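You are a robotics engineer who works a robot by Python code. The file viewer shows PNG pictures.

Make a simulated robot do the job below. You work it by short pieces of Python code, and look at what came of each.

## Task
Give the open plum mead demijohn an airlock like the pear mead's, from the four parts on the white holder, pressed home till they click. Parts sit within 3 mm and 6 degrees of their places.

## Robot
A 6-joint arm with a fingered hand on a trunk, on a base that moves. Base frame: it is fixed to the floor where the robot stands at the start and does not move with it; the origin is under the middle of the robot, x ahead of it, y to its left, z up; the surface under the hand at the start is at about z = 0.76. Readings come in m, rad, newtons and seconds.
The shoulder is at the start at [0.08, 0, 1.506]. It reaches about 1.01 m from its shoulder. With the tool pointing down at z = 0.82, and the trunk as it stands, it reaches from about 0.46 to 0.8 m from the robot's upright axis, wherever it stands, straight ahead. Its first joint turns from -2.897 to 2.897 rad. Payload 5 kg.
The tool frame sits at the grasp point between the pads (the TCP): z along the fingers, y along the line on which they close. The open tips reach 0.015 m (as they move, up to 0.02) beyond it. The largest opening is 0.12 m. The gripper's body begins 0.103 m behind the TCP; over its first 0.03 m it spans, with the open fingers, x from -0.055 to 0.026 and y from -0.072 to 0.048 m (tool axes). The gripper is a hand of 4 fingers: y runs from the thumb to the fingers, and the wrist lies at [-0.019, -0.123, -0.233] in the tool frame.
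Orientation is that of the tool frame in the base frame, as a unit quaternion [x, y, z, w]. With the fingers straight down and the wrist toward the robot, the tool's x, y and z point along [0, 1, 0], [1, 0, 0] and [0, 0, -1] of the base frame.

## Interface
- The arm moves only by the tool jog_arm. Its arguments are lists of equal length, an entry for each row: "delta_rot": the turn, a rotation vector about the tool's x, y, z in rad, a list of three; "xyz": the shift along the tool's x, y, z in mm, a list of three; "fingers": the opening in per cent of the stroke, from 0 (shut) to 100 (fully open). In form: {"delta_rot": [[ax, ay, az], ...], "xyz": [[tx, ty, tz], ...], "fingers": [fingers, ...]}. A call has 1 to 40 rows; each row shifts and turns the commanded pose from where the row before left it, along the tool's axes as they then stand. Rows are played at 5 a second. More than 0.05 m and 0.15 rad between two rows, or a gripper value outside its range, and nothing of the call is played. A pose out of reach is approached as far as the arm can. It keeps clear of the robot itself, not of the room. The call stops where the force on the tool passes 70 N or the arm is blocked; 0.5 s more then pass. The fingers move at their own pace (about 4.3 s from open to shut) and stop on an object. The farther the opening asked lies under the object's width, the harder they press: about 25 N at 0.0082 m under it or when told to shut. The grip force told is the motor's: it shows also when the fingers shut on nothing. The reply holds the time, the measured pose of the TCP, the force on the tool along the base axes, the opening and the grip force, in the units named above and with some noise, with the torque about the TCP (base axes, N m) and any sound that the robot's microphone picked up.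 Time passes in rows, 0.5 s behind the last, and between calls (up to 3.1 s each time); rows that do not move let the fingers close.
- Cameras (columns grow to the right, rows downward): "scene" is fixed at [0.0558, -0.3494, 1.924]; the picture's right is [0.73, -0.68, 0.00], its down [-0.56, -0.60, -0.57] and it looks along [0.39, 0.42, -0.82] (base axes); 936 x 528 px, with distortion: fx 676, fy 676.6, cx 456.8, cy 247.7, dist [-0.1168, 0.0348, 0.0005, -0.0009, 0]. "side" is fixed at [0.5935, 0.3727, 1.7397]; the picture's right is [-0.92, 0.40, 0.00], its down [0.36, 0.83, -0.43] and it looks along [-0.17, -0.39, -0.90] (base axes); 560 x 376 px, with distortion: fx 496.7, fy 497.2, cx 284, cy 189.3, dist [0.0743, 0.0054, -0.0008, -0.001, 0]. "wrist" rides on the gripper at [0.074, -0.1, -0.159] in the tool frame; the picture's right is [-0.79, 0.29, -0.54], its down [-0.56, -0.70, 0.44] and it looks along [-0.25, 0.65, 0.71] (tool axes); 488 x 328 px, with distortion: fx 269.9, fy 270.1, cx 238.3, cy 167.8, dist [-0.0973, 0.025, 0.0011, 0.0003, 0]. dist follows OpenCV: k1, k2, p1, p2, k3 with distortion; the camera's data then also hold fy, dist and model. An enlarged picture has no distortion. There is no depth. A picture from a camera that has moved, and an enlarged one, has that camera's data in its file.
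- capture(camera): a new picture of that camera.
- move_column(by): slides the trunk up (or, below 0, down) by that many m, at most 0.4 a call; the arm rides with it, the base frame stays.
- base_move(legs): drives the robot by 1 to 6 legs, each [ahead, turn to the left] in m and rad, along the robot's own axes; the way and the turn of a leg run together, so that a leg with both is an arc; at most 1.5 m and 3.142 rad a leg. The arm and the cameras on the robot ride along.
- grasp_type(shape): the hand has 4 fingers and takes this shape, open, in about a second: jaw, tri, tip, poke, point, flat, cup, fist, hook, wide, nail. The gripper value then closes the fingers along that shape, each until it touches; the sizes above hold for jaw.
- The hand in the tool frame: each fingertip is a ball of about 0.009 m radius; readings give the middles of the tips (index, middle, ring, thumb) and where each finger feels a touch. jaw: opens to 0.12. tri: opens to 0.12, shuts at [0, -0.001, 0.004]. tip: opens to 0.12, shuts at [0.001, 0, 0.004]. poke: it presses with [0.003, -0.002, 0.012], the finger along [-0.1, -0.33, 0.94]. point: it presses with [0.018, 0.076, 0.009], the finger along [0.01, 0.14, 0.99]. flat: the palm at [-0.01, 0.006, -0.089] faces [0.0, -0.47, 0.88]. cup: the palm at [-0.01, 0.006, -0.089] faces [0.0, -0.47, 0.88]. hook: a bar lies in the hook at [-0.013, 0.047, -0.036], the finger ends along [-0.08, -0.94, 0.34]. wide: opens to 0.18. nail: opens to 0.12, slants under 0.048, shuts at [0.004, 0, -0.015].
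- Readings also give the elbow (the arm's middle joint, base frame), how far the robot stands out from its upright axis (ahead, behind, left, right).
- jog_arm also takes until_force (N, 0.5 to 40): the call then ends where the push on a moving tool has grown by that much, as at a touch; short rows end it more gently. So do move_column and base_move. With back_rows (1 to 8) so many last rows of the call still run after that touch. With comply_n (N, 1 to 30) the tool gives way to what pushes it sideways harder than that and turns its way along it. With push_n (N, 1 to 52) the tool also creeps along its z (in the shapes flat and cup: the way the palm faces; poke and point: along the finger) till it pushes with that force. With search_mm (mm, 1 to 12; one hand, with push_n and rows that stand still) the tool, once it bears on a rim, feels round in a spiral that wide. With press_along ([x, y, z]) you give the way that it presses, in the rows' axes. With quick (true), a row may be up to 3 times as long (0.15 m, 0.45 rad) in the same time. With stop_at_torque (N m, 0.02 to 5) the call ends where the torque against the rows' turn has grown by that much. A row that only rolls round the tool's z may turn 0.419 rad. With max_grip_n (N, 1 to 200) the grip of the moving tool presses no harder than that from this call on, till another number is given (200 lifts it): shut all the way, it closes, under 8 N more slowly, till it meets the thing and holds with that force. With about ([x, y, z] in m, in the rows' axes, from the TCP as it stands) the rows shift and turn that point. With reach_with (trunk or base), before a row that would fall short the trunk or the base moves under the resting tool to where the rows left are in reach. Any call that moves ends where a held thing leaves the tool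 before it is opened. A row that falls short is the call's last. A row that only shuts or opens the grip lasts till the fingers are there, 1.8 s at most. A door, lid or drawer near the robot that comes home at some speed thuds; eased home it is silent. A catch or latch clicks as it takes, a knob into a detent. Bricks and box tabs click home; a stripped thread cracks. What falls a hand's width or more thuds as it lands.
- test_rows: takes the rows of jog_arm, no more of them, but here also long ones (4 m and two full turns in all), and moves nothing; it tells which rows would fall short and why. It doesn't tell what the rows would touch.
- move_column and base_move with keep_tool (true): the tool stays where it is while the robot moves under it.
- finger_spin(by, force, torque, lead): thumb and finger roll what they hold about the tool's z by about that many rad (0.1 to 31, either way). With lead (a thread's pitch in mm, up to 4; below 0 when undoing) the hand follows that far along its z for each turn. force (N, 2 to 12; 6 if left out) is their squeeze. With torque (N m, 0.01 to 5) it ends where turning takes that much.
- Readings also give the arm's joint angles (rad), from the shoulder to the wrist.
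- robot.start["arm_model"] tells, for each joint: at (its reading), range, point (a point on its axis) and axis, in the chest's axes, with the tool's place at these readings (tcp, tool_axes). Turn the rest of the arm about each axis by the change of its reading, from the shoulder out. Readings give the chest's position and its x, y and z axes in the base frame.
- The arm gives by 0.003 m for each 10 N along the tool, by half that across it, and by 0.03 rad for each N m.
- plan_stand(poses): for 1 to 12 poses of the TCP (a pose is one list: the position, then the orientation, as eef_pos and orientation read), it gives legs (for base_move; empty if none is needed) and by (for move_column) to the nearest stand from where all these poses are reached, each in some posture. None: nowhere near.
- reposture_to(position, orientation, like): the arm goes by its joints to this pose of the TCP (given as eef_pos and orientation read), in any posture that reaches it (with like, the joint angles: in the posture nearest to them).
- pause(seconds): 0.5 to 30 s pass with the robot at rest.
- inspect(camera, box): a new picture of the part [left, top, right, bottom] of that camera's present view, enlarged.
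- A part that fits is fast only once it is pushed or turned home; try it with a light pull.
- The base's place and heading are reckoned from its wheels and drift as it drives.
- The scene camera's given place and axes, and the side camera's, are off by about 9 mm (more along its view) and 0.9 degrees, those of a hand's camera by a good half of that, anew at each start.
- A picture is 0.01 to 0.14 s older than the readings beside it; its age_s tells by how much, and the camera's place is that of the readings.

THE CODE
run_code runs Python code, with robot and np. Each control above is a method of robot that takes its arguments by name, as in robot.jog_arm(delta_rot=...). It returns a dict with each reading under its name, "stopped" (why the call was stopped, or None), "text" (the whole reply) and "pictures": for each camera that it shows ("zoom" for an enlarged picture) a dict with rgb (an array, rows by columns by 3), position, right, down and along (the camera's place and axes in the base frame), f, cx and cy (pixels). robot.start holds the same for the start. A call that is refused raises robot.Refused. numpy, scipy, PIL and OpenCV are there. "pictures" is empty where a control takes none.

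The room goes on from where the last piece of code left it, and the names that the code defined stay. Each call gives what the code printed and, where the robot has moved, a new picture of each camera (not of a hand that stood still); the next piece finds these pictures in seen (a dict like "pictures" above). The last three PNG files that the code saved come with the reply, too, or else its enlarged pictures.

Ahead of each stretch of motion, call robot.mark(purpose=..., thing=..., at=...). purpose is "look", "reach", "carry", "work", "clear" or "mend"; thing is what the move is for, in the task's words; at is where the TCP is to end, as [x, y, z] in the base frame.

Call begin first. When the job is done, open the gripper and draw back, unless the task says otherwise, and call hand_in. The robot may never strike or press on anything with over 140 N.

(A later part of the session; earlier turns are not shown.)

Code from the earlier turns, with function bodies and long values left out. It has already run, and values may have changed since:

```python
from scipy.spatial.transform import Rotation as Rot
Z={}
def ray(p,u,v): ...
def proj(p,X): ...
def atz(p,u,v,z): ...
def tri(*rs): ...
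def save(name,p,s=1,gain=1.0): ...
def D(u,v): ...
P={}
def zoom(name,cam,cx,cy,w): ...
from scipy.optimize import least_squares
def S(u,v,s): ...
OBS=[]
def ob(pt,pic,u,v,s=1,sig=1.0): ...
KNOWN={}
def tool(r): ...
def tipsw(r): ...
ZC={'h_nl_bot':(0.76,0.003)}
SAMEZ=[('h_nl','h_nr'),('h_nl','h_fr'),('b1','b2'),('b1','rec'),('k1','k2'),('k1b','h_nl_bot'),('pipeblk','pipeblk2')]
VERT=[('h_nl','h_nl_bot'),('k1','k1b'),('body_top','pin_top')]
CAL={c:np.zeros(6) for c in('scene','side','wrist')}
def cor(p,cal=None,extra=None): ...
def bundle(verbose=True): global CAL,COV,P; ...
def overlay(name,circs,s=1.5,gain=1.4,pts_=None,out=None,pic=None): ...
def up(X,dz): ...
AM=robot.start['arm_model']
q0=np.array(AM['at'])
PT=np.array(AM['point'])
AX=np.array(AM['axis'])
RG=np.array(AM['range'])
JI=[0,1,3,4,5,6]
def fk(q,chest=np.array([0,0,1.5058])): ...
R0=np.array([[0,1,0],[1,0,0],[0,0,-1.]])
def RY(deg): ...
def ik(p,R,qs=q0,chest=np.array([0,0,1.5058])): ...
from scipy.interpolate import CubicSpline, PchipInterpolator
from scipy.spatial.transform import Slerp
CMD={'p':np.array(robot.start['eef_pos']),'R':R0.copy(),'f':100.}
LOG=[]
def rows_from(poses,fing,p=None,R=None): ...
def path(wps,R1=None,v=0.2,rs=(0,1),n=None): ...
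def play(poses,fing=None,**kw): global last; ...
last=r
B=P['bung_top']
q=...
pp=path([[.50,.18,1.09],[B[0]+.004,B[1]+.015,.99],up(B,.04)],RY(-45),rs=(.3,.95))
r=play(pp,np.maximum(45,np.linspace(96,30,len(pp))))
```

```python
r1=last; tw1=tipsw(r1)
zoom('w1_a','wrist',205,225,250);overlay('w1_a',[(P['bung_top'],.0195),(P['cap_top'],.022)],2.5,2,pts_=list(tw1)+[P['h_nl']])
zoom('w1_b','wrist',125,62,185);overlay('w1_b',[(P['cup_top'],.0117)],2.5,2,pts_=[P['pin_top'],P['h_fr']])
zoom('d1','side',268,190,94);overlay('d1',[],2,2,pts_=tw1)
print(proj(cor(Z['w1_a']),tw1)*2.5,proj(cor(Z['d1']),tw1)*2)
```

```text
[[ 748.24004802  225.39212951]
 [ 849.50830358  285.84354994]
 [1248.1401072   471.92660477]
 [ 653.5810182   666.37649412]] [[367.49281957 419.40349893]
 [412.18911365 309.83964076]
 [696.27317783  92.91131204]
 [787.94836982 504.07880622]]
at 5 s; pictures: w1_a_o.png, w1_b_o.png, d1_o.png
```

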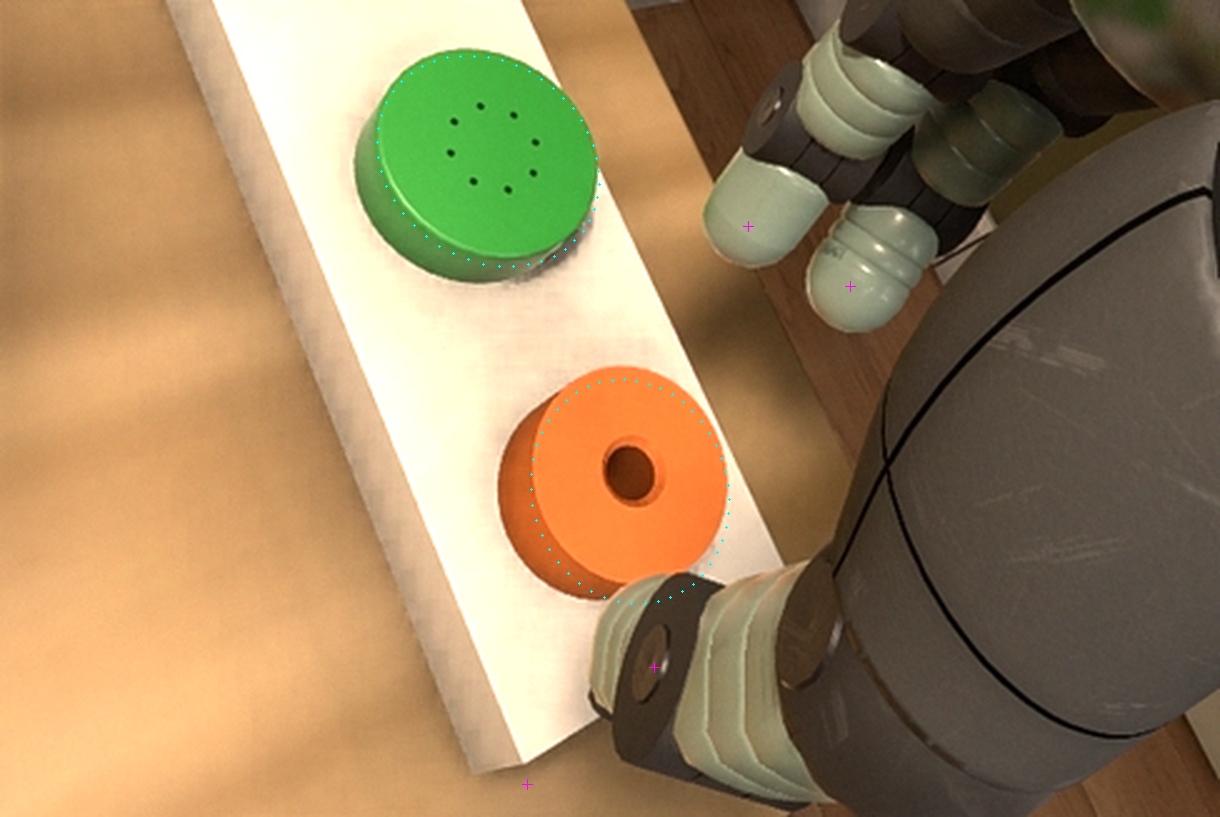

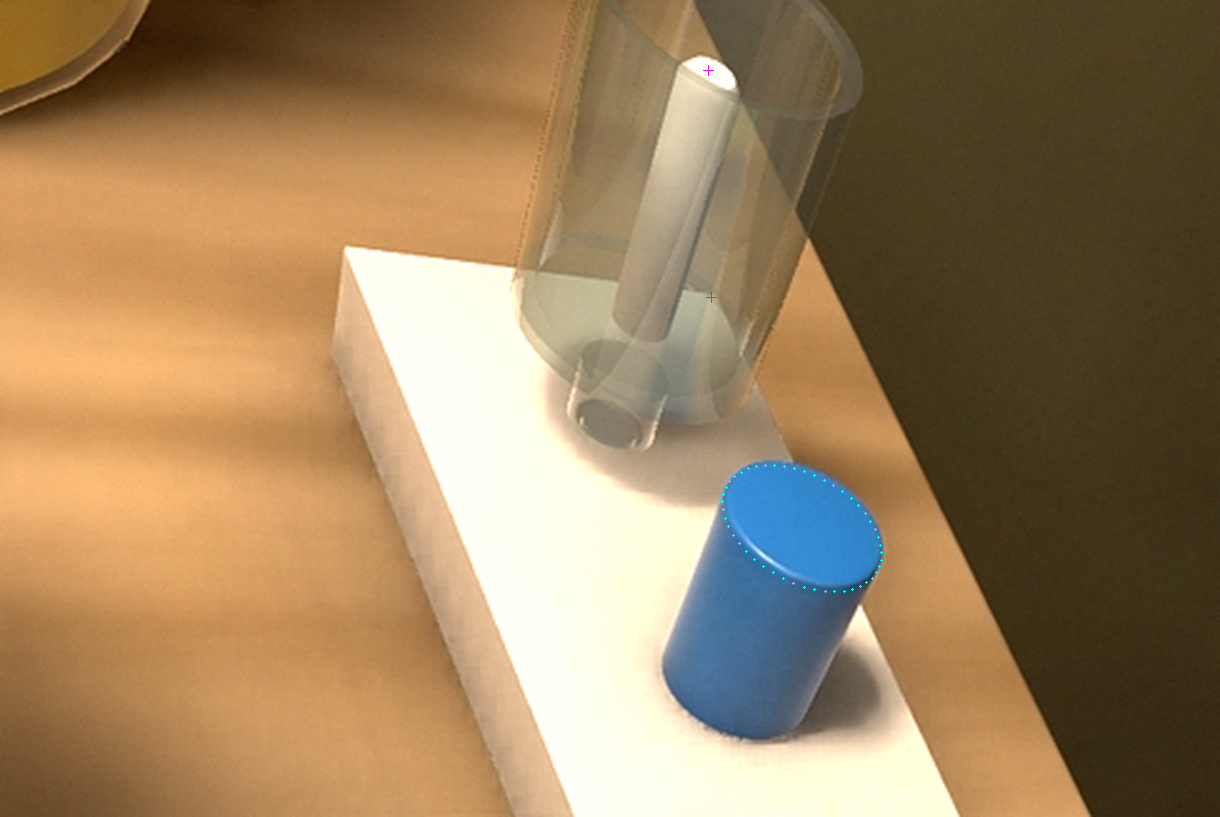

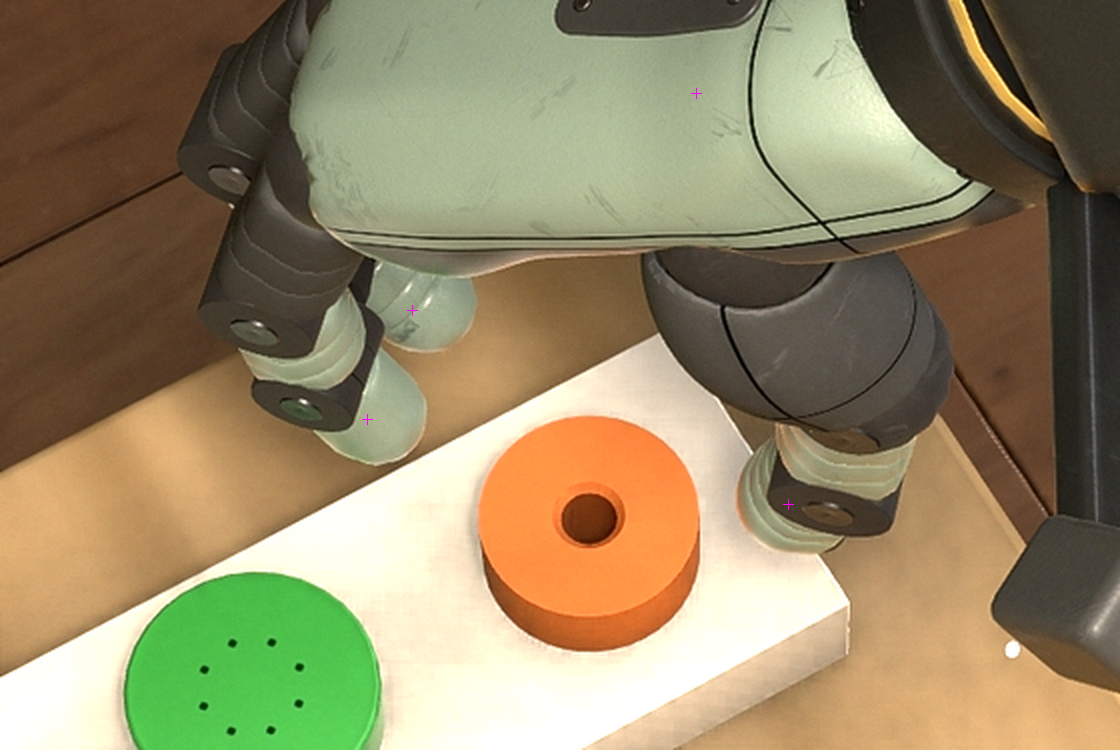

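```python
ob('cap_top','w1_a',493.3,147.5,2.5,.8);ob('bung_top','w1_a',634,471,2.5,.8);ob('h_nl','w1_a',522,764,2.5,.8);ob('h_nl_bot','w1_a',473,773,2.5,1)
ob('pin_top','w1_b',709,73,2.5,1.2);ob('cup_top','w1_b',802,524,2.5,1.2)
ob('h_fl','w1_b',344,246,2.5,.8);ob('h_fl','d_body',366,722,2,1);SAMEZ.append(('h_nl','h_fl'))
for i,(u,v) in {0:(750,220),1:(856,284)}.items():
    KNOWN['t1_%d'%i]=(tw1[i],np.array([.001]*3)); ob('t1_%d'%i,'w1_a',u,v,2.5,1.2)
KNOWN['t1_3']=(tw1[3],np.array([.001]*3))
ob('t1_0','d1',376,414,2,2);ob('t1_1','d1',426,303,2,2);ob('t1_3','d1',792,499,2,3)
bundle()
```

```text
cost 15.144925152066687
scene [13.  -2.9  0.2] [ 0.    0.08 -0.11] +- [3.7 3.6 2.5] [0.17 0.18 0.07]
side [ 1.   0.5 -9.9] [ 0.33 -0.17  0.09] +- [2.1 3.7 2.1] [0.2  0.12 0.14]
wrist [ 3.5 -2.   4.5] [0.23 0.18 0.11] +- [1.  0.8 0.9] [0.15 0.2  0.11]
b1 [0.7404 0.5488 0.7772] [1.7 1.3 1.9]
b2 [0.553  0.526  0.7773] [1.2 1.  1.9]
body_top [ 0.6612 -0.0028  0.8636] [0.9 0.9 1.4]
brass [0.7377 0.4588 0.8852] [1.3 1.1 1.5]
bung_top [ 0.4536 -0.0285  0.8009] [0.5 0.9 1.2]
cap_top [ 0.5198 -0.0224  0.7992] [0.6 0.9 1.2]
cup_top [ 0.6059 -0.0115  0.8244] [0.7 0.9 1.1]
dial [0.6541 0.4174 0.8126] [1.2 1.  1.5]
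dish [0.6575 0.6268 0.9091] [1.9 1.6 2.6]
funnel [0.5928 0.4097 0.8119] [1.1 0.9 1.5]
h_fl [0.6915 0.0321 0.7847] [1.  0.9 1.2]
h_fr [ 0.6993 -0.0305  0.7847] [1.  1.1 1.2]
h_nl [ 0.4153 -0.0015  0.7846] [0.5 0.8 1.2]
h_nl_bot [ 0.4154 -0.0016  0.7616] [0.5 0.8 1.3]
h_nr [ 0.4231 -0.0638  0.7847] [0.6 0.9 1.2]
k1 [0.5636 0.4309 0.7835] [1.  0.9 1.4]
k1b [0.5636 0.431  0.7617] [1.1 0.9 1.3]
k2 [0.5703 0.3815 0.7835] [1.1 1.  1.4]
m_cap [0.7886 0.1249 1.1179] [1.4 1.  1.4]
neck_top [0.5532 0.1848 1.0191] [0.8 0.9 1.4]
pin_top [ 0.6612 -0.0029  0.8536] [0.8 0.9 1.1]
pipeblk [0.3649 0.3322 0.7742] [0.8 0.8 2. ]
pipeblk2 [0.374  0.3334 0.7742] [0.8 0.8 2. ]
rec [0.5903 0.6165 0.7772] [1.4 1.3 1.9]
t0_0 [0.6108 0.4721 1.0994] [0.7 0.6 0.8]
t0_1 [0.612  0.4496 1.0984] [0.8 0.6 0.7]
t0_2 [0.6123 0.4282 1.1032] [0.7 0.6 0.7]
t0_3 [0.4734 0.4631 1.1007] [1.3 1.6 1.6]
t1_0 [ 0.4849 -0.0449  0.8369] [0.6 0.7 0.8]
t1_1 [ 0.4694 -0.0608  0.8384] [0.6 0.7 0.8]
t1_3 [ 0.4259 -0.0013  0.8381] [0.8 0.8 1. ]
  known t0_0 [-0.4  0.2 -0.5]
  known t0_1 [-0.7  0.   0. ]
  known t0_2 [-0.  -0.1 -0.3]
  known t0_3 [-1.1 -0.3 -0.9]
  known t1_0 [ 0.4 -0.1  0. ]
  known t1_1 [-0.3 -0.3  0.4]
  known t1_3 [ 0.5 -0.3  0. ]
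at 5 s; pictures: none, as the robot has not moved
```

```python
def off(): return CMD['p']-tool(last)[0]
def still(n): return [(CMD['p'].copy(),CMD['R'].copy())]*n
B=P['bung_top']; tgt=np.r_[B[:2],0.7997]-RY(-45)@[0,.0008,0]
robot.mark(purpose='reach',thing='orange bung on the white holder',at=tgt.round(4).tolist())
r=play(path([tgt+off()],v=.04),45,until_force=4)
if not r['stopped']:
    r=play(still(2),[20,20],max_grip_n=20)
zoom('w2','wrist',235,220,150);save('w2',Z['w2'],2,2)
zoom('d2','side',268,197,94);save('d2',Z['d2'],2,2)
```

```text
time_s: 7.9
eef_pos: [0.4525, -0.0255, 0.7997]
orientation: [0.923, 0.385, -0.001, -0.002]
ft_force: [0.2, 0.4, 0.9]
ft_torque: [0.01, 0.02, 0.0]
width: 0.0525
finger_force: 0.1
shape: tri
fingertips: [[0.0106, 0.036, 0.0052], [-0.0109, 0.0366, 0.0041], [-0.033, -0.0084, -0.0656], [0.0002, -0.0368, 0.0043]]
joint angles: [-0.166, -0.241, 0.0, 1.726, -0.565, -1.141, 1.096]
elbow: [0.0232, -0.0098, 1.0994]
joints allow a turn about the tool's z of: [1.745, -0.349]
trunk travel left (down, up): [-0.785, 0.055]
robot x, y, heading: [-0.0031, -0.0007, -0.001]
stands out: [0.515, 0.296, 0.338, 0.338]
chest position: [-0.0004, -0.0003, 1.5058]
chest axes: [[1.0, 0.0, 0.0], [0.0, 1.0, 0.0], [0.0, 0.0, 1.0]]
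stopped: None | meas-cmd mm [-0.7  3.4  0.7] rot deg [0.17 0.19 0.28]
time_s: 9.6
eef_pos: [0.4525, -0.0255, 0.7996]
orientation: [0.923, 0.385, -0.001, -0.002]
ft_force: [1.1, -0.6, 0.5]
mean force: [0.19, 0.02, 0.06]
ft_torque: [-0.01, 0.0, 0.0]
width: 0.029
finger_force: 16.1
shape: tri
fingertips: [[0.0117, 0.0231, 0.0052], [-0.0109, 0.0243, 0.0041], [-0.033, -0.0068, -0.0748], [0.0001, -0.0249, 0.0037]]
touch: [[0.0087, 0.0181, 0.0048], [-0.0088, 0.018, 0.0048], -, [0.0003, -0.0173, 0.0035]]
joint angles: [-0.166, -0.241, 0.0, 1.726, -0.565, -1.14, 1.096]
elbow: [0.0232, -0.0098, 1.0994]
joints allow a turn about the tool's z of: [1.745, -0.349]
trunk travel left (down, up): [-0.785, 0.055]
robot x, y, heading: [-0.0031, -0.0007, -0.001]
stands out: [0.509, 0.296, 0.338, 0.338]
chest position: [-0.0004, -0.0003, 1.5058]
chest axes: [[1.0, 0.0, 0.0], [0.0, 1.0, 0.0], [0.0, 0.0, 1.0]]
stopped: None | meas-cmd mm [-0.7  3.4  0.6] rot deg [0.17 0.19 0.28]
at 10 s; pictures: scene, wrist, side, w2.png, d2.png
```

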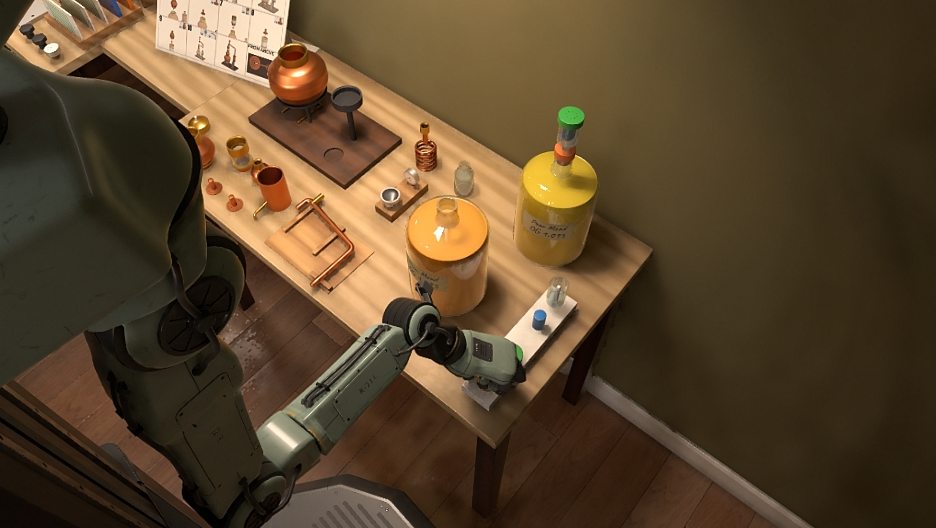

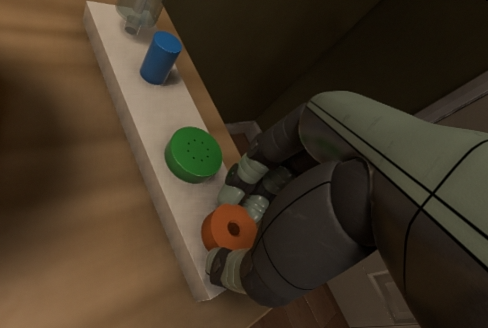

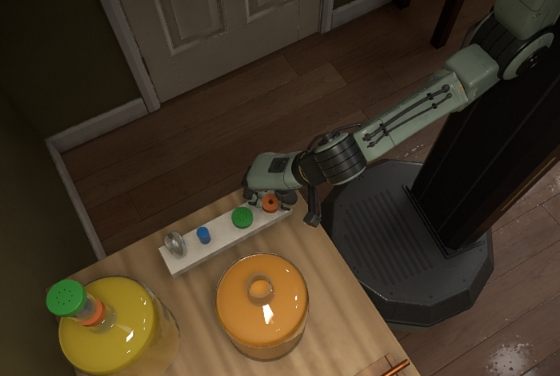

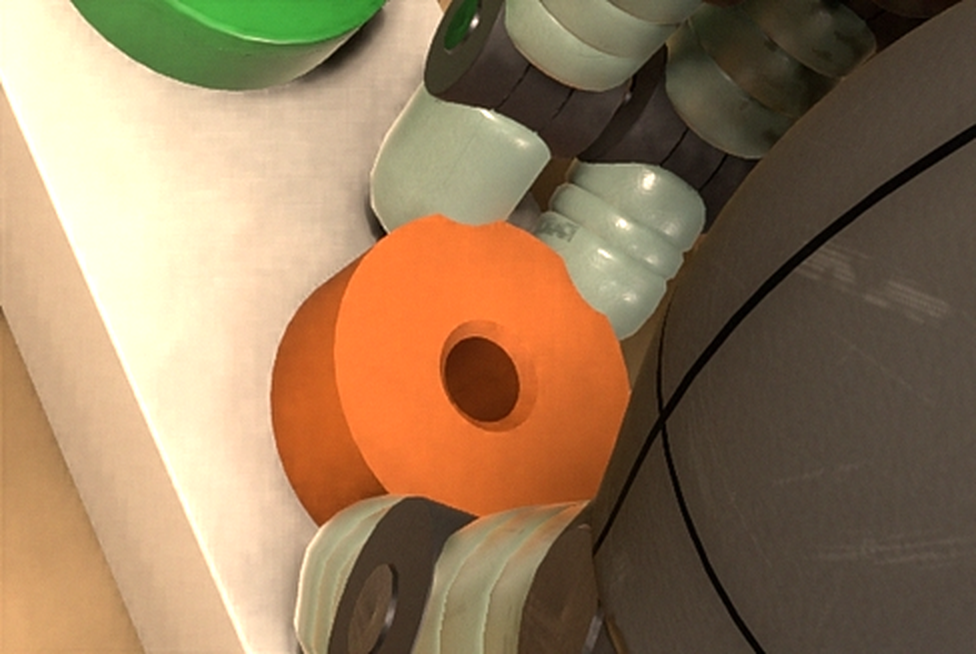

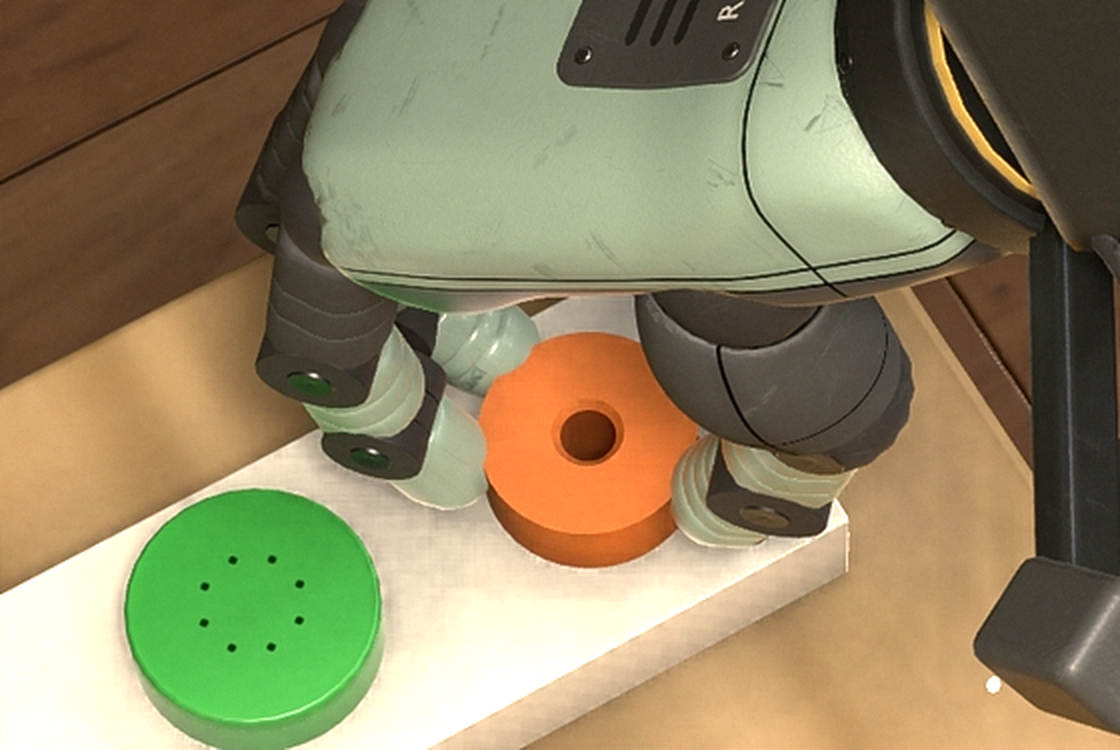

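```python
r2=last; tw2=tipsw(r2)
zoom('w2_a','wrist',215,215,290);overlay('w2_a',[(P['bung_top'],.0195),(P['cap_top'],.022)],2.5,2,pts_=list(tw2)+[P['h_nl'],P['cap_top'],P['bung_top']])
overlay('d2',[],2,2,pts_=tw2)
zoom('w2_b','wrist',125,62,185);overlay('w2_b',[(P['cup_top'],.0117)],2.5,2,pts_=[P['pin_top'],P['h_fl']])
print(proj(cor(Z['w2_a']),[P['h_nl'],P['cap_top'],P['bung_top']])*2.5+.75)
for r in LOG:
    a,Rm,_=fk(np.array(r['joint angles'])); print(((a-r['eef_pos'])*1e3).round(1))
print(ik(CMD['p'],CMD['R'],r['joint angles']))
```

```text
[[601.36269883 730.87577481]
 [553.89763856 126.52278636]
 [700.3659623  441.78072527]]
[0.  0.1 0.8]
[-0.4 -1.4  0.4]
[-0.1 -1.3  0.6]
(array([-0.16164784, -0.23917934,  0.        ,  1.7198016 , -0.56927434,
       -1.13514985,  1.10102518]), np.float64(1.538695452039265e-09))
at 10 s; pictures: w2_a_o.png, d2_o.png, w2_b_o.png
```

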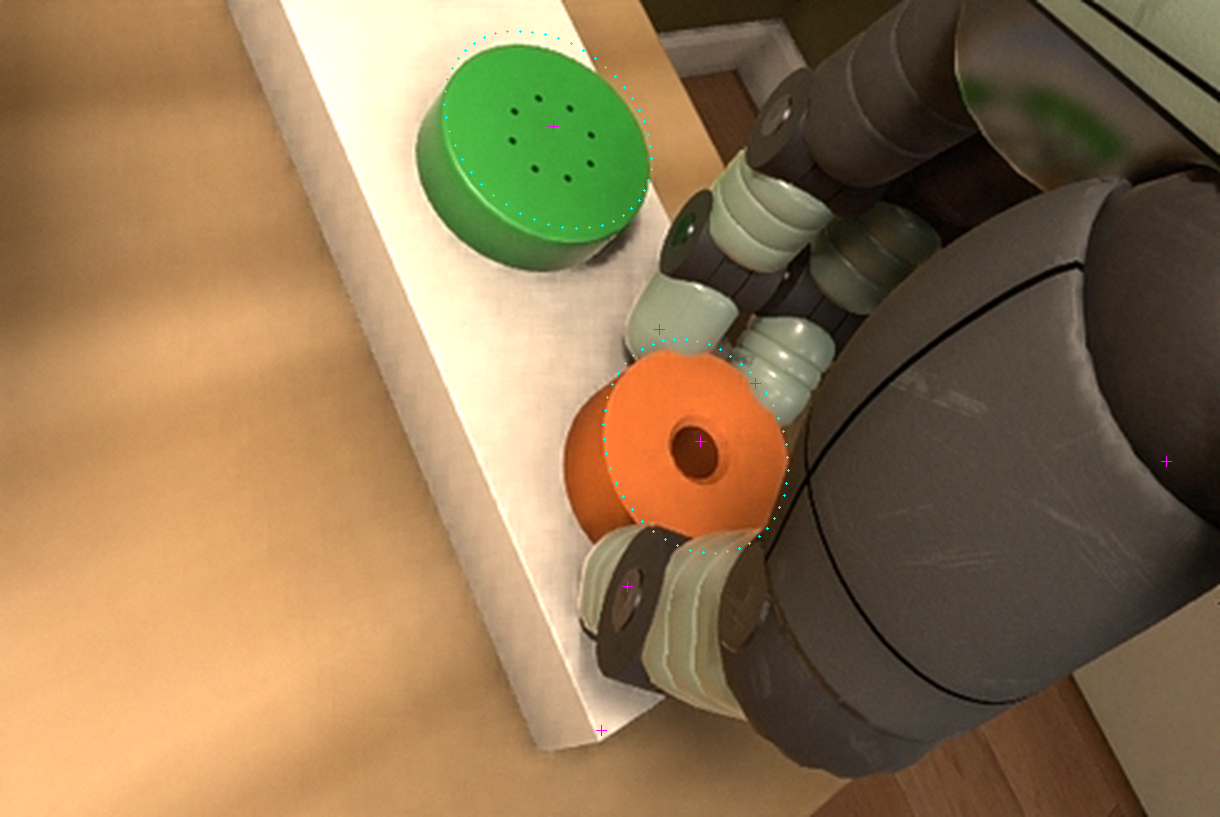

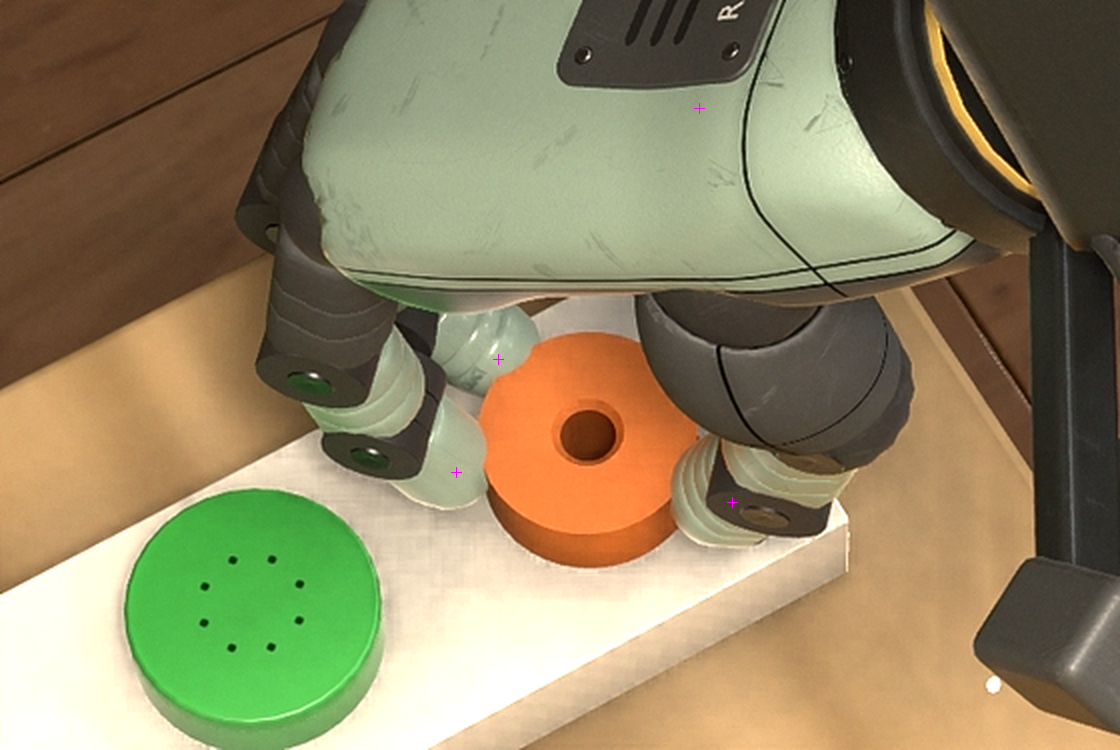

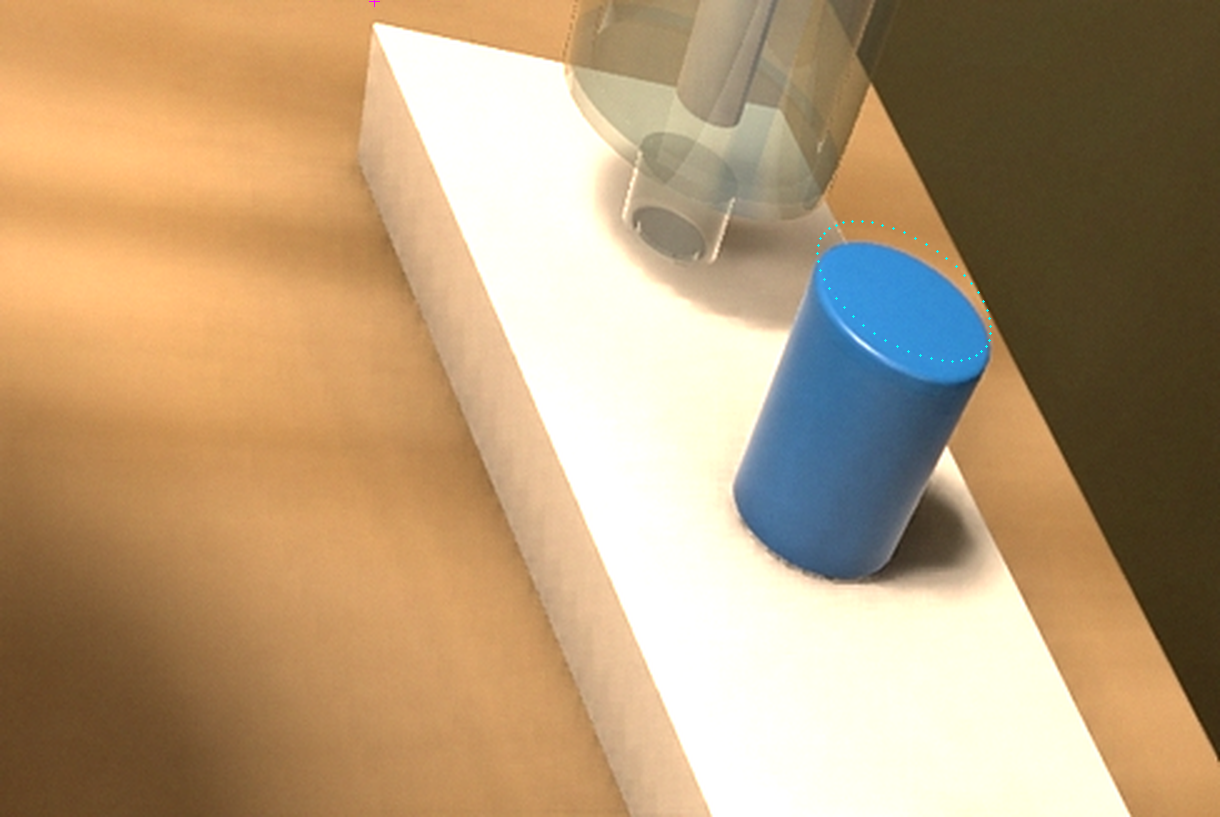

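```python
for n,r in [('w0_tips',robot.start),('w1_a',r1),('w1_b',r1),('w2',r2),('w2_a',r2),('w2_b',r2)]:
    p,R=tool(r);c=Z[n];print(n,c['position'],(R.T@(c['position']-p)).round(4),(R.T@c['along']).round(4),(R.T@c['right']).round(4),c['f'],c['cx'],c['cy'],c['rgb'].shape,c['age_s'])
for r in LOG:
    c=r['pictures'].get('wrist')
    if c: print(c['position'],c['along'],c['right'])
c=seen['wrist'];print(c['position'],c['along'],c['right'])
print(r1['orientation'],r2['orientation'])
for r in [robot.start]+LOG:
    a,Rm,_=fk(np.array(r['joint angles'])); print(((a-r['eef_pos'])*1e3).round(1),np.degrees(Rot.from_matrix(Rm@tool(r)[1].T).as_rotvec()).round(2))
```

```text
w0_tips [0.4425 0.5382 1.2631] [ 0.0739 -0.1008 -0.1599] [-0.2511  0.6514  0.716 ] [-0.7892  0.2906 -0.5412] 1303.1 98.5 201.9 (327, 488, 3) 0.039
w1_a [0.4329 0.0949 1.0017] [ 0.0736 -0.0996 -0.1591] [-0.2528  0.6546  0.7125] [-0.7879  0.288  -0.5442] 500.0 311.0 51.4 (327, 488, 3) 0.049
w1_b [0.4329 0.0949 1.0017] [ 0.0736 -0.0996 -0.1591] [-0.2528  0.6546  0.7125] [-0.7879  0.288  -0.5442] 635.4 532.0 430.1 (327, 488, 3) 0.049
w2 [0.4329 0.0949 0.9581] [ 0.0717 -0.0993 -0.1581] [-0.2533  0.654   0.7129] [-0.7875  0.2887 -0.5446] 859.1 254.8 -5.9 (327, 488, 3) 0.044
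w2_a [0.4329 0.0949 0.9581] [ 0.0717 -0.0993 -0.1581] [-0.2533  0.654   0.7129] [-0.7875  0.2887 -0.5446] 429.2 285.0 83.5 (327, 488, 3) 0.044
w2_b [0.4329 0.0949 0.9581] [ 0.0717 -0.0993 -0.1581] [-0.2533  0.654   0.7129] [-0.7875  0.2887 -0.5446] 635.4 532.0 430.1 (327, 488, 3) 0.044
[0.4329 0.0949 0.9581] [ 0.2841 -0.6381 -0.7157] [-0.3471 -0.7643  0.5435]
[0.923, 0.385, -0.001, -0.002] [0.923, 0.385, -0.001, -0.002]
[-0.9  1.6  1.3] [0.1  0.08 0.17]
[0.  0.1 0.8] [-0.05 -0.07  0.08]
[-0.4 -1.4  0.4] [-0.07 -0.   -0.  ]
[-0.1 -1.3  0.6] [-0.06 -0.05  0.03]
at 10 s; pictures: none, as the robot has not moved
```

```python
POSE={'0':robot.start,'1':r1,'2':r2}
# camera mount in the tool frame (nominal)
CT=np.array([0.0737,-0.1,-0.1591]); _R=tool(r1)[1]; CA=_R.T@np.c_[Z['w1_a']['right'],Z['w1_a']['down'],Z['w1_a']['along']]
HAND={}  # point -> (pose, tool xyz, sigma)
for n in list(KNOWN):
    k,i=n[1:].split('_'); HAND[n]=(k,np.array(POSE[k]['fingertips'][int(i)]),np.array([.0008]*3))
KNOWN={}
ob('cap_top','w2_a',552.2,138,2.5,.8);ob('bung_top','w2_a',699.5,450,2.5,1);ob('h_nl','w2_a',597,742,2.5,.8);ob('h_nl_bot','w2_a',537,750,2.5,1)
ob('h_fl','w2_b',373,22,2.5,.8);ob('cup_top','w2_b',902,309,2.5,1.2)
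ob('bhole','w2_b',669,233,2.5,1);ob('bhole','w1_b',609,423,2.5,1);SAMEZ.append(('bhole','h_nl'));VERT.append(('bhole','pin_top'))
HAND['bung_top']=(('2',np.array([0.0003,.0006,0]),np.array([.0007,.0007,.05])))
DP={}
def posek(k,dp=None):
    d=(dp or DP).get(k,np.zeros(6)); p,R=tool(POSE[k]); dR=Rot.from_rotvec(d[3:]).as_matrix()
    return p+d[:3],dR@R
def picof(n,cal=None,dp=None):
    p=Z[n]
    if p['cam']=='wrist':
        k=n[1:].split('_')[0]; a,R=posek(k,dp); p=dict(p); p['position']=a+R@CT; p['right'],p['down'],p['along']=(R@CA).T
    return cor(p,cal)
def bundle(show=None):
    global CAL,P,DP
    names=sorted({o[0] for o in OBS}|set(HAND)); idx={n:i for i,n in enumerate(names)}
    X0=[]
    for n in names:
        if n in P: X0.append(P[n])
        elif n in HAND: a,R=posek(HAND[n][0]);X0.append(a+R@HAND[n][1])
        else:
            rs=[ray(picof(o[1]),o[2],o[3]) for o in OBS if o[0]==n]
            X0.append(tri(*rs)[0] if len(rs)>1 else rs[0][0]+rs[0][1]*.8)
    cams=['scene','side','wrist'];ks=list(POSE);N=18+6*len(ks)
    sg={'scene':np.r_[.005,.005,.008,[.009]*3],'side':np.r_[.005,.005,.008,[.009]*3],'wrist':np.r_[.003,.003,.0045,[.0055]*3]}
    pics=sorted({o[1] for o in OBS})
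    G={n:[i for i,o in enumerate(OBS) if o[1]==n] for n in pics}
    OI=np.array([idx[o[0]] for o in OBS]);UV=np.array([o[2:4] for o in OBS]);SG=np.array([o[4] for o in OBS])[:,None]
    def res(x):
        cal={c:x[6*i:6*i+6] for i,c in enumerate(cams)}; dp={k:x[18+6*i:24+6*i] for i,k in enumerate(ks)}; X=x[N:].reshape(-1,3)
        e=np.zeros((len(OBS),2))
        for n in pics: e[G[n]]=proj(picof(n,cal,dp),X[OI[G[n]]])
        r=[((e-UV)/SG).ravel()]
        r+=[cal[c]/sg[c] for c in cams]
        r+=[dp[k]/np.r_[[.001]*3,[.005]*3] for k in ks]
        PK={k:posek(k,dp) for k in ks}
        r+=[(PK[k][1].T@(X[idx[n]]-PK[k][0])-t)/s for n,(k,t,s) in HAND.items()]
        r+=[[(X[idx[n],2]-v[0])/v[1]] for n,v in ZC.items()]
        r+=[[(X[idx[a],2]-X[idx[b],2])/.0003] for a,b in SAMEZ]
        r+=[(X[idx[a],:2]-X[idx[b],:2])/.0003 for a,b in VERT]
        return np.concatenate(r)
    s=least_squares(res,np.r_[np.concatenate([CAL[c] for c in cams]+[DP.get(k,np.zeros(6)) for k in ks]),np.ravel(X0)],loss='soft_l1',f_scale=2,x_scale=.001)
    CAL={c:s.x[6*i:6*i+6] for i,c in enumerate(cams)};DP={k:s.x[18+6*i:24+6*i] for i,k in enumerate(ks)}
    X=s.x[N:].reshape(-1,3); P={n:X[idx[n]] for n in names}
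    sd=np.sqrt(np.diag(np.linalg.inv(s.jac.T@s.jac)))
    print('cost',s.cost)
    for i,c in enumerate(cams+ks): v=s.x[6*i:6*i+6];print(c,(v[:3]*1e3).round(1),np.degrees(v[3:]).round(2),'+-',(sd[6*i:6*i+3]*1e3).round(1),np.degrees(sd[6*i+3:6*i+6]).round(2))
    for n in names:
        if show is None or n in show: print(n,P[n].round(4),(sd[N+3*idx[n]:N+3+3*idx[n]]*1e3).round(1))
    for i,o in enumerate(OBS):
        e=s.fun[2*i:2*i+2]
        if np.hypot(*e)>2: print('  res',o[:2],(e*o[4]).round(1))
    for n,(k,t,_) in HAND.items(): a,R=posek(k);print('  hand',n,((R.T@(P[n]-a)-t)*1e3).round(1))
MAIN=['bung_top','cap_top','cup_top','body_top','pin_top','neck_top','h_nl','h_nl_bot','m_cap']
bundle(MAIN)
```

```text
cost 16.30510164577424
scene [11.1 -1.7  2.7] [0.08 0.14 0.05] +- [3.9 3.8 3.1] [0.17 0.18 0.11]
side [ 0.2  0.4 -8.7] [ 0.25 -0.07  0.19] +- [2.1 3.6 2.5] [0.2  0.12 0.16]
wrist [ 4.1 -2.5  4.8] [ 0.02 -0.08  0.23] +- [0.9 0.8 0.8] [0.19 0.21 0.18]
0 [ 0.1  0.3 -0.6] [ 0.16 -0.01 -0.11] +- [0.9 1.  0.9] [0.23 0.21 0.2 ]
1 [-0.2  0.6 -0.1] [ 0.04  0.05 -0.01] +- [0.7 0.8 0.8] [0.24 0.2  0.17]
2 [-0.2 -0.9  0.4] [ 0.04 -0.05  0.02] +- [0.7 0.8 0.8] [0.26 0.2  0.18]
body_top [ 0.6604 -0.0019  0.8634] [1.  1.  1.4]
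bung_top [ 0.4531 -0.0269  0.801 ] [0.8 0.9 1.1]
cap_top [ 0.5192 -0.021   0.7991] [0.8 0.9 1.2]
cup_top [ 0.6052 -0.0103  0.8242] [0.9 0.9 1.1]
h_nl [4.150e-01 2.000e-04 7.845e-01] [0.8 0.9 1.2]
h_nl_bot [4.151e-01 2.000e-04 7.613e-01] [0.8 0.9 1.3]
m_cap [0.7881 0.1249 1.1174] [1.5 1.2 1.5]
neck_top [0.5531 0.1854 1.0189] [0.9 1.  1.4]
pin_top [ 0.6604 -0.002   0.8533] [1.  1.  1.1]
  hand t0_0 [ 0.  -0.   0.1]
  hand t0_1 [-0.1 -0.3 -0.3]
  hand t0_2 [-0.1  0.3 -0.1]
  hand t0_3 [-0.1 -0.2  0.2]
  hand t1_0 [ 0.4 -0.2  0.2]
  hand t1_1 [-0.2 -0.5 -0. ]
  hand t1_3 [0.3 0.2 0.1]
  hand bung_top [-0.1  0.3 -1. ]
at 10 s; pictures: none, as the robot has not moved
```

```python
def toolr(r): return np.array(r['eef_pos']),Rot.from_quat(r['orientation']).as_matrix()
def tool(r):
    a,Rm,_=fk(np.array(r['joint angles']),np.zeros(3)); C=np.array(r['chest axes']).T
    a=C@a+r['chest position']; Rm=Rot.from_matrix(C@Rm); p,R=toolr(r)
    return .75*a+.25*p, Rot.concatenate([Rm,Rot.from_matrix(R)]).mean().as_matrix()
bundle(MAIN)
CMD['p']=CMD['p']+[-.0008,.0015,.0009]
N=P['neck_top']; tgt=up(N,.044)-R0@[0.0002,.0008,0]
robot.mark(purpose='carry',thing='orange bung to the plum mead demijohn',at=up(N,.015).round(4).tolist())
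c=CMD['p']
pp=[(up(c,z),CMD['R']) for z in(.003,.009,.018,.030)]
sv=CMD['p'].copy();CMD['p']=up(c,.030)
p2=path([up(c,.07),[.468,.0,.98],[.515,.115,1.08],up(tgt,.012)+[-.004,-.008,0],tgt],R0,v=.19,rs=(.05,.8));CMD['p']=sv
pp+=p2[1:]
print(np.array([a for a,_ in pp]).round(3))
t=robot.test_rows(**rows_from(pp,20))['text'];print(t)
if t.startswith('every'): r=play(pp,20)
```

```text
cost 16.060623714121753
scene [11.7 -1.8 -0.5] [ 0.08  0.09 -0.02] +- [3.9 3.8 3. ] [0.17 0.18 0.11]
side [  1.   -0.  -10.9] [ 0.28 -0.1   0.12] +- [2.1 3.6 2.5] [0.2  0.12 0.16]
wrist [ 4.  -2.5  4.3] [ 0.04 -0.06  0.18] +- [0.9 0.8 0.8] [0.19 0.21 0.18]
0 [ 0.2  0.  -0.6] [ 0.12 -0.05 -0.14] +- [0.9 0.9 1. ] [0.23 0.21 0.2 ]
1 [-0.3  0.3 -0.1] [ 0.04  0.07 -0.01] +- [0.7 0.7 0.8] [0.24 0.2  0.17]
2 [-0.2 -0.2  0.3] [ 0.05 -0.06  0.07] +- [0.7 0.7 0.8] [0.26 0.2  0.18]
body_top [ 0.6604 -0.0021  0.8638] [1.  1.  1.4]
bung_top [ 0.4527 -0.0274  0.8014] [0.8 0.9 1.1]
cap_top [ 0.5189 -0.0214  0.7994] [0.8 0.9 1.2]
cup_top [ 0.6051 -0.0106  0.8246] [0.9 0.9 1.1]
h_nl [ 4.144e-01 -3.000e-04  7.849e-01] [0.8 0.9 1.2]
h_nl_bot [ 4.145e-01 -4.000e-04  7.616e-01] [0.8 0.9 1.3]
m_cap [0.7882 0.1253 1.1183] [1.5 1.2 1.5]
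neck_top [0.5527 0.1856 1.0196] [0.9 1.  1.4]
pin_top [ 0.6604 -0.0021  0.8538] [1.  0.9 1.1]
  hand t0_0 [ 0.  -0.   0.1]
  hand t0_1 [-0.1 -0.2 -0.3]
  hand t0_2 [-0.1  0.3 -0.1]
  hand t0_3 [-0.1 -0.2  0.3]
  hand t1_0 [ 0.4 -0.2  0.2]
  hand t1_1 [-0.3 -0.5 -0. ]
  hand t1_3 [0.3 0.2 0.1]
  hand bung_top [-0.1  0.2 -1. ]
[[ 0.452 -0.027  0.803]
 [ 0.452 -0.027  0.809]
 [ 0.452 -0.027  0.818]
 [ 0.452 -0.027  0.83 ]
 [ 0.452 -0.027  0.855]
 [ 0.453 -0.027  0.885]
 [ 0.457 -0.02   0.922]
 [ 0.463 -0.01   0.957]
 [ 0.47   0.005  0.99 ]
 [ 0.479  0.025  1.02 ]
 [ 0.488  0.049  1.046]
 [ 0.499  0.077  1.068]
 [ 0.512  0.109  1.08 ]
 [ 0.529  0.142  1.079]
 [ 0.544  0.169  1.077]
 [ 0.551  0.183  1.069]
 [ 0.552  0.185  1.064]]
every row is in reach
fingertips at the last pose, as now bent (base frame): [[0.575, 0.198, 1.059], [0.576, 0.175, 1.06], [0.545, 0.153, 1.138], [0.527, 0.185, 1.061]]
time_s: 13.5
eef_pos: [0.5522, 0.1854, 1.0654]
orientation: [0.707, 0.707, -0.001, -0.001]
ft_force: [-0.3, -0.2, -0.2]
ft_torque: [0.0, 0.03, -0.01]
width: 0.0296
finger_force: 16.7
shape: tri
fingertips: [[0.0111, 0.0229, 0.0057], [-0.0119, 0.0243, 0.0047], [-0.0332, -0.0055, -0.0773], [0.0001, -0.0249, 0.0037]]
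touch: [[0.0087, 0.0181, 0.0046], [-0.009, 0.0183, 0.0043], -, [0.0006, -0.0181, 0.003]]
joint angles: [-0.447, 0.161, 0.0, 2.105, -0.264, -1.669, 0.339]
elbow: [0.1723, 0.0439, 1.1126]
joints allow a turn about the tool's z of: [0.873, -1.571]
trunk travel left (down, up): [-0.785, 0.055]
robot x, y, heading: [-0.0031, -0.0007, -0.001]
stands out: [0.624, 0.296, 0.338, 0.338]
chest position: [-0.0005, -0.0003, 1.5058]
chest axes: [[1.0, 0.0, 0.0001], [0.0, 1.0, 0.0], [-0.0001, 0.0, 1.0]]
stopped: None | meas-cmd mm [0.7 1.2 1.4] rot deg [-0.03  0.17  0.01]
at 13 s; pictures: scene, wrist, side
```

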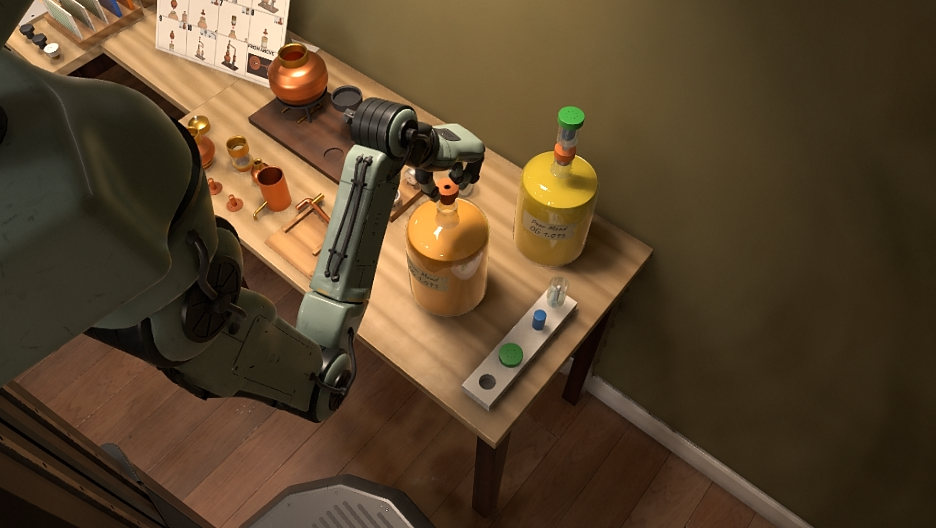

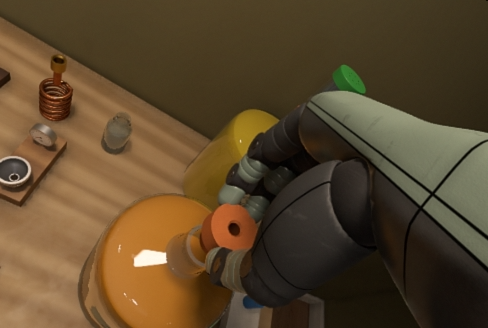

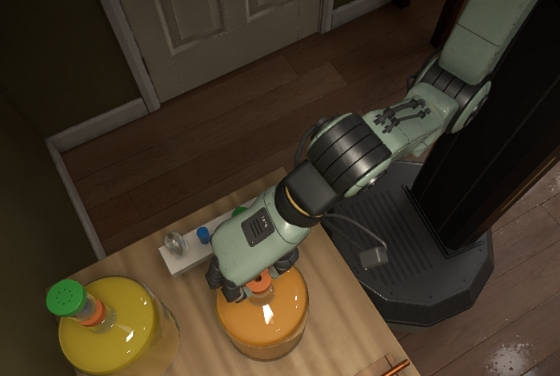

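```python
POSE['3']=last; a,R=tool(last); bt=a+R@[0.0002,.0008,-.001]; print(a,bt,N)
def ov(n,circs,s,g,pts_=None): overlay(n,circs,s,g,pts_,pic=picof(n))
cs=[(bt,.0195),(up(bt,-.016),.0195),(up(bt,-.034),.0135),(N,.018)]
zoom('s3','scene',448,195,110);ov('s3',cs,1.5,1.4,[bt])
zoom('d3','side',261,285,70);ov('d3',cs,2,1.8,[bt])
zoom('w3','wrist',215,235,130);ov('w3',cs,2.5,1.8,[bt])
```

```text
[0.55257905 0.18657408 1.06502209] [0.55338197 0.18677473 1.06601961] [0.55267579 0.18557313 1.01958449]
at 13 s; pictures: s3_o.png, d3_o.png, w3_o.png
```

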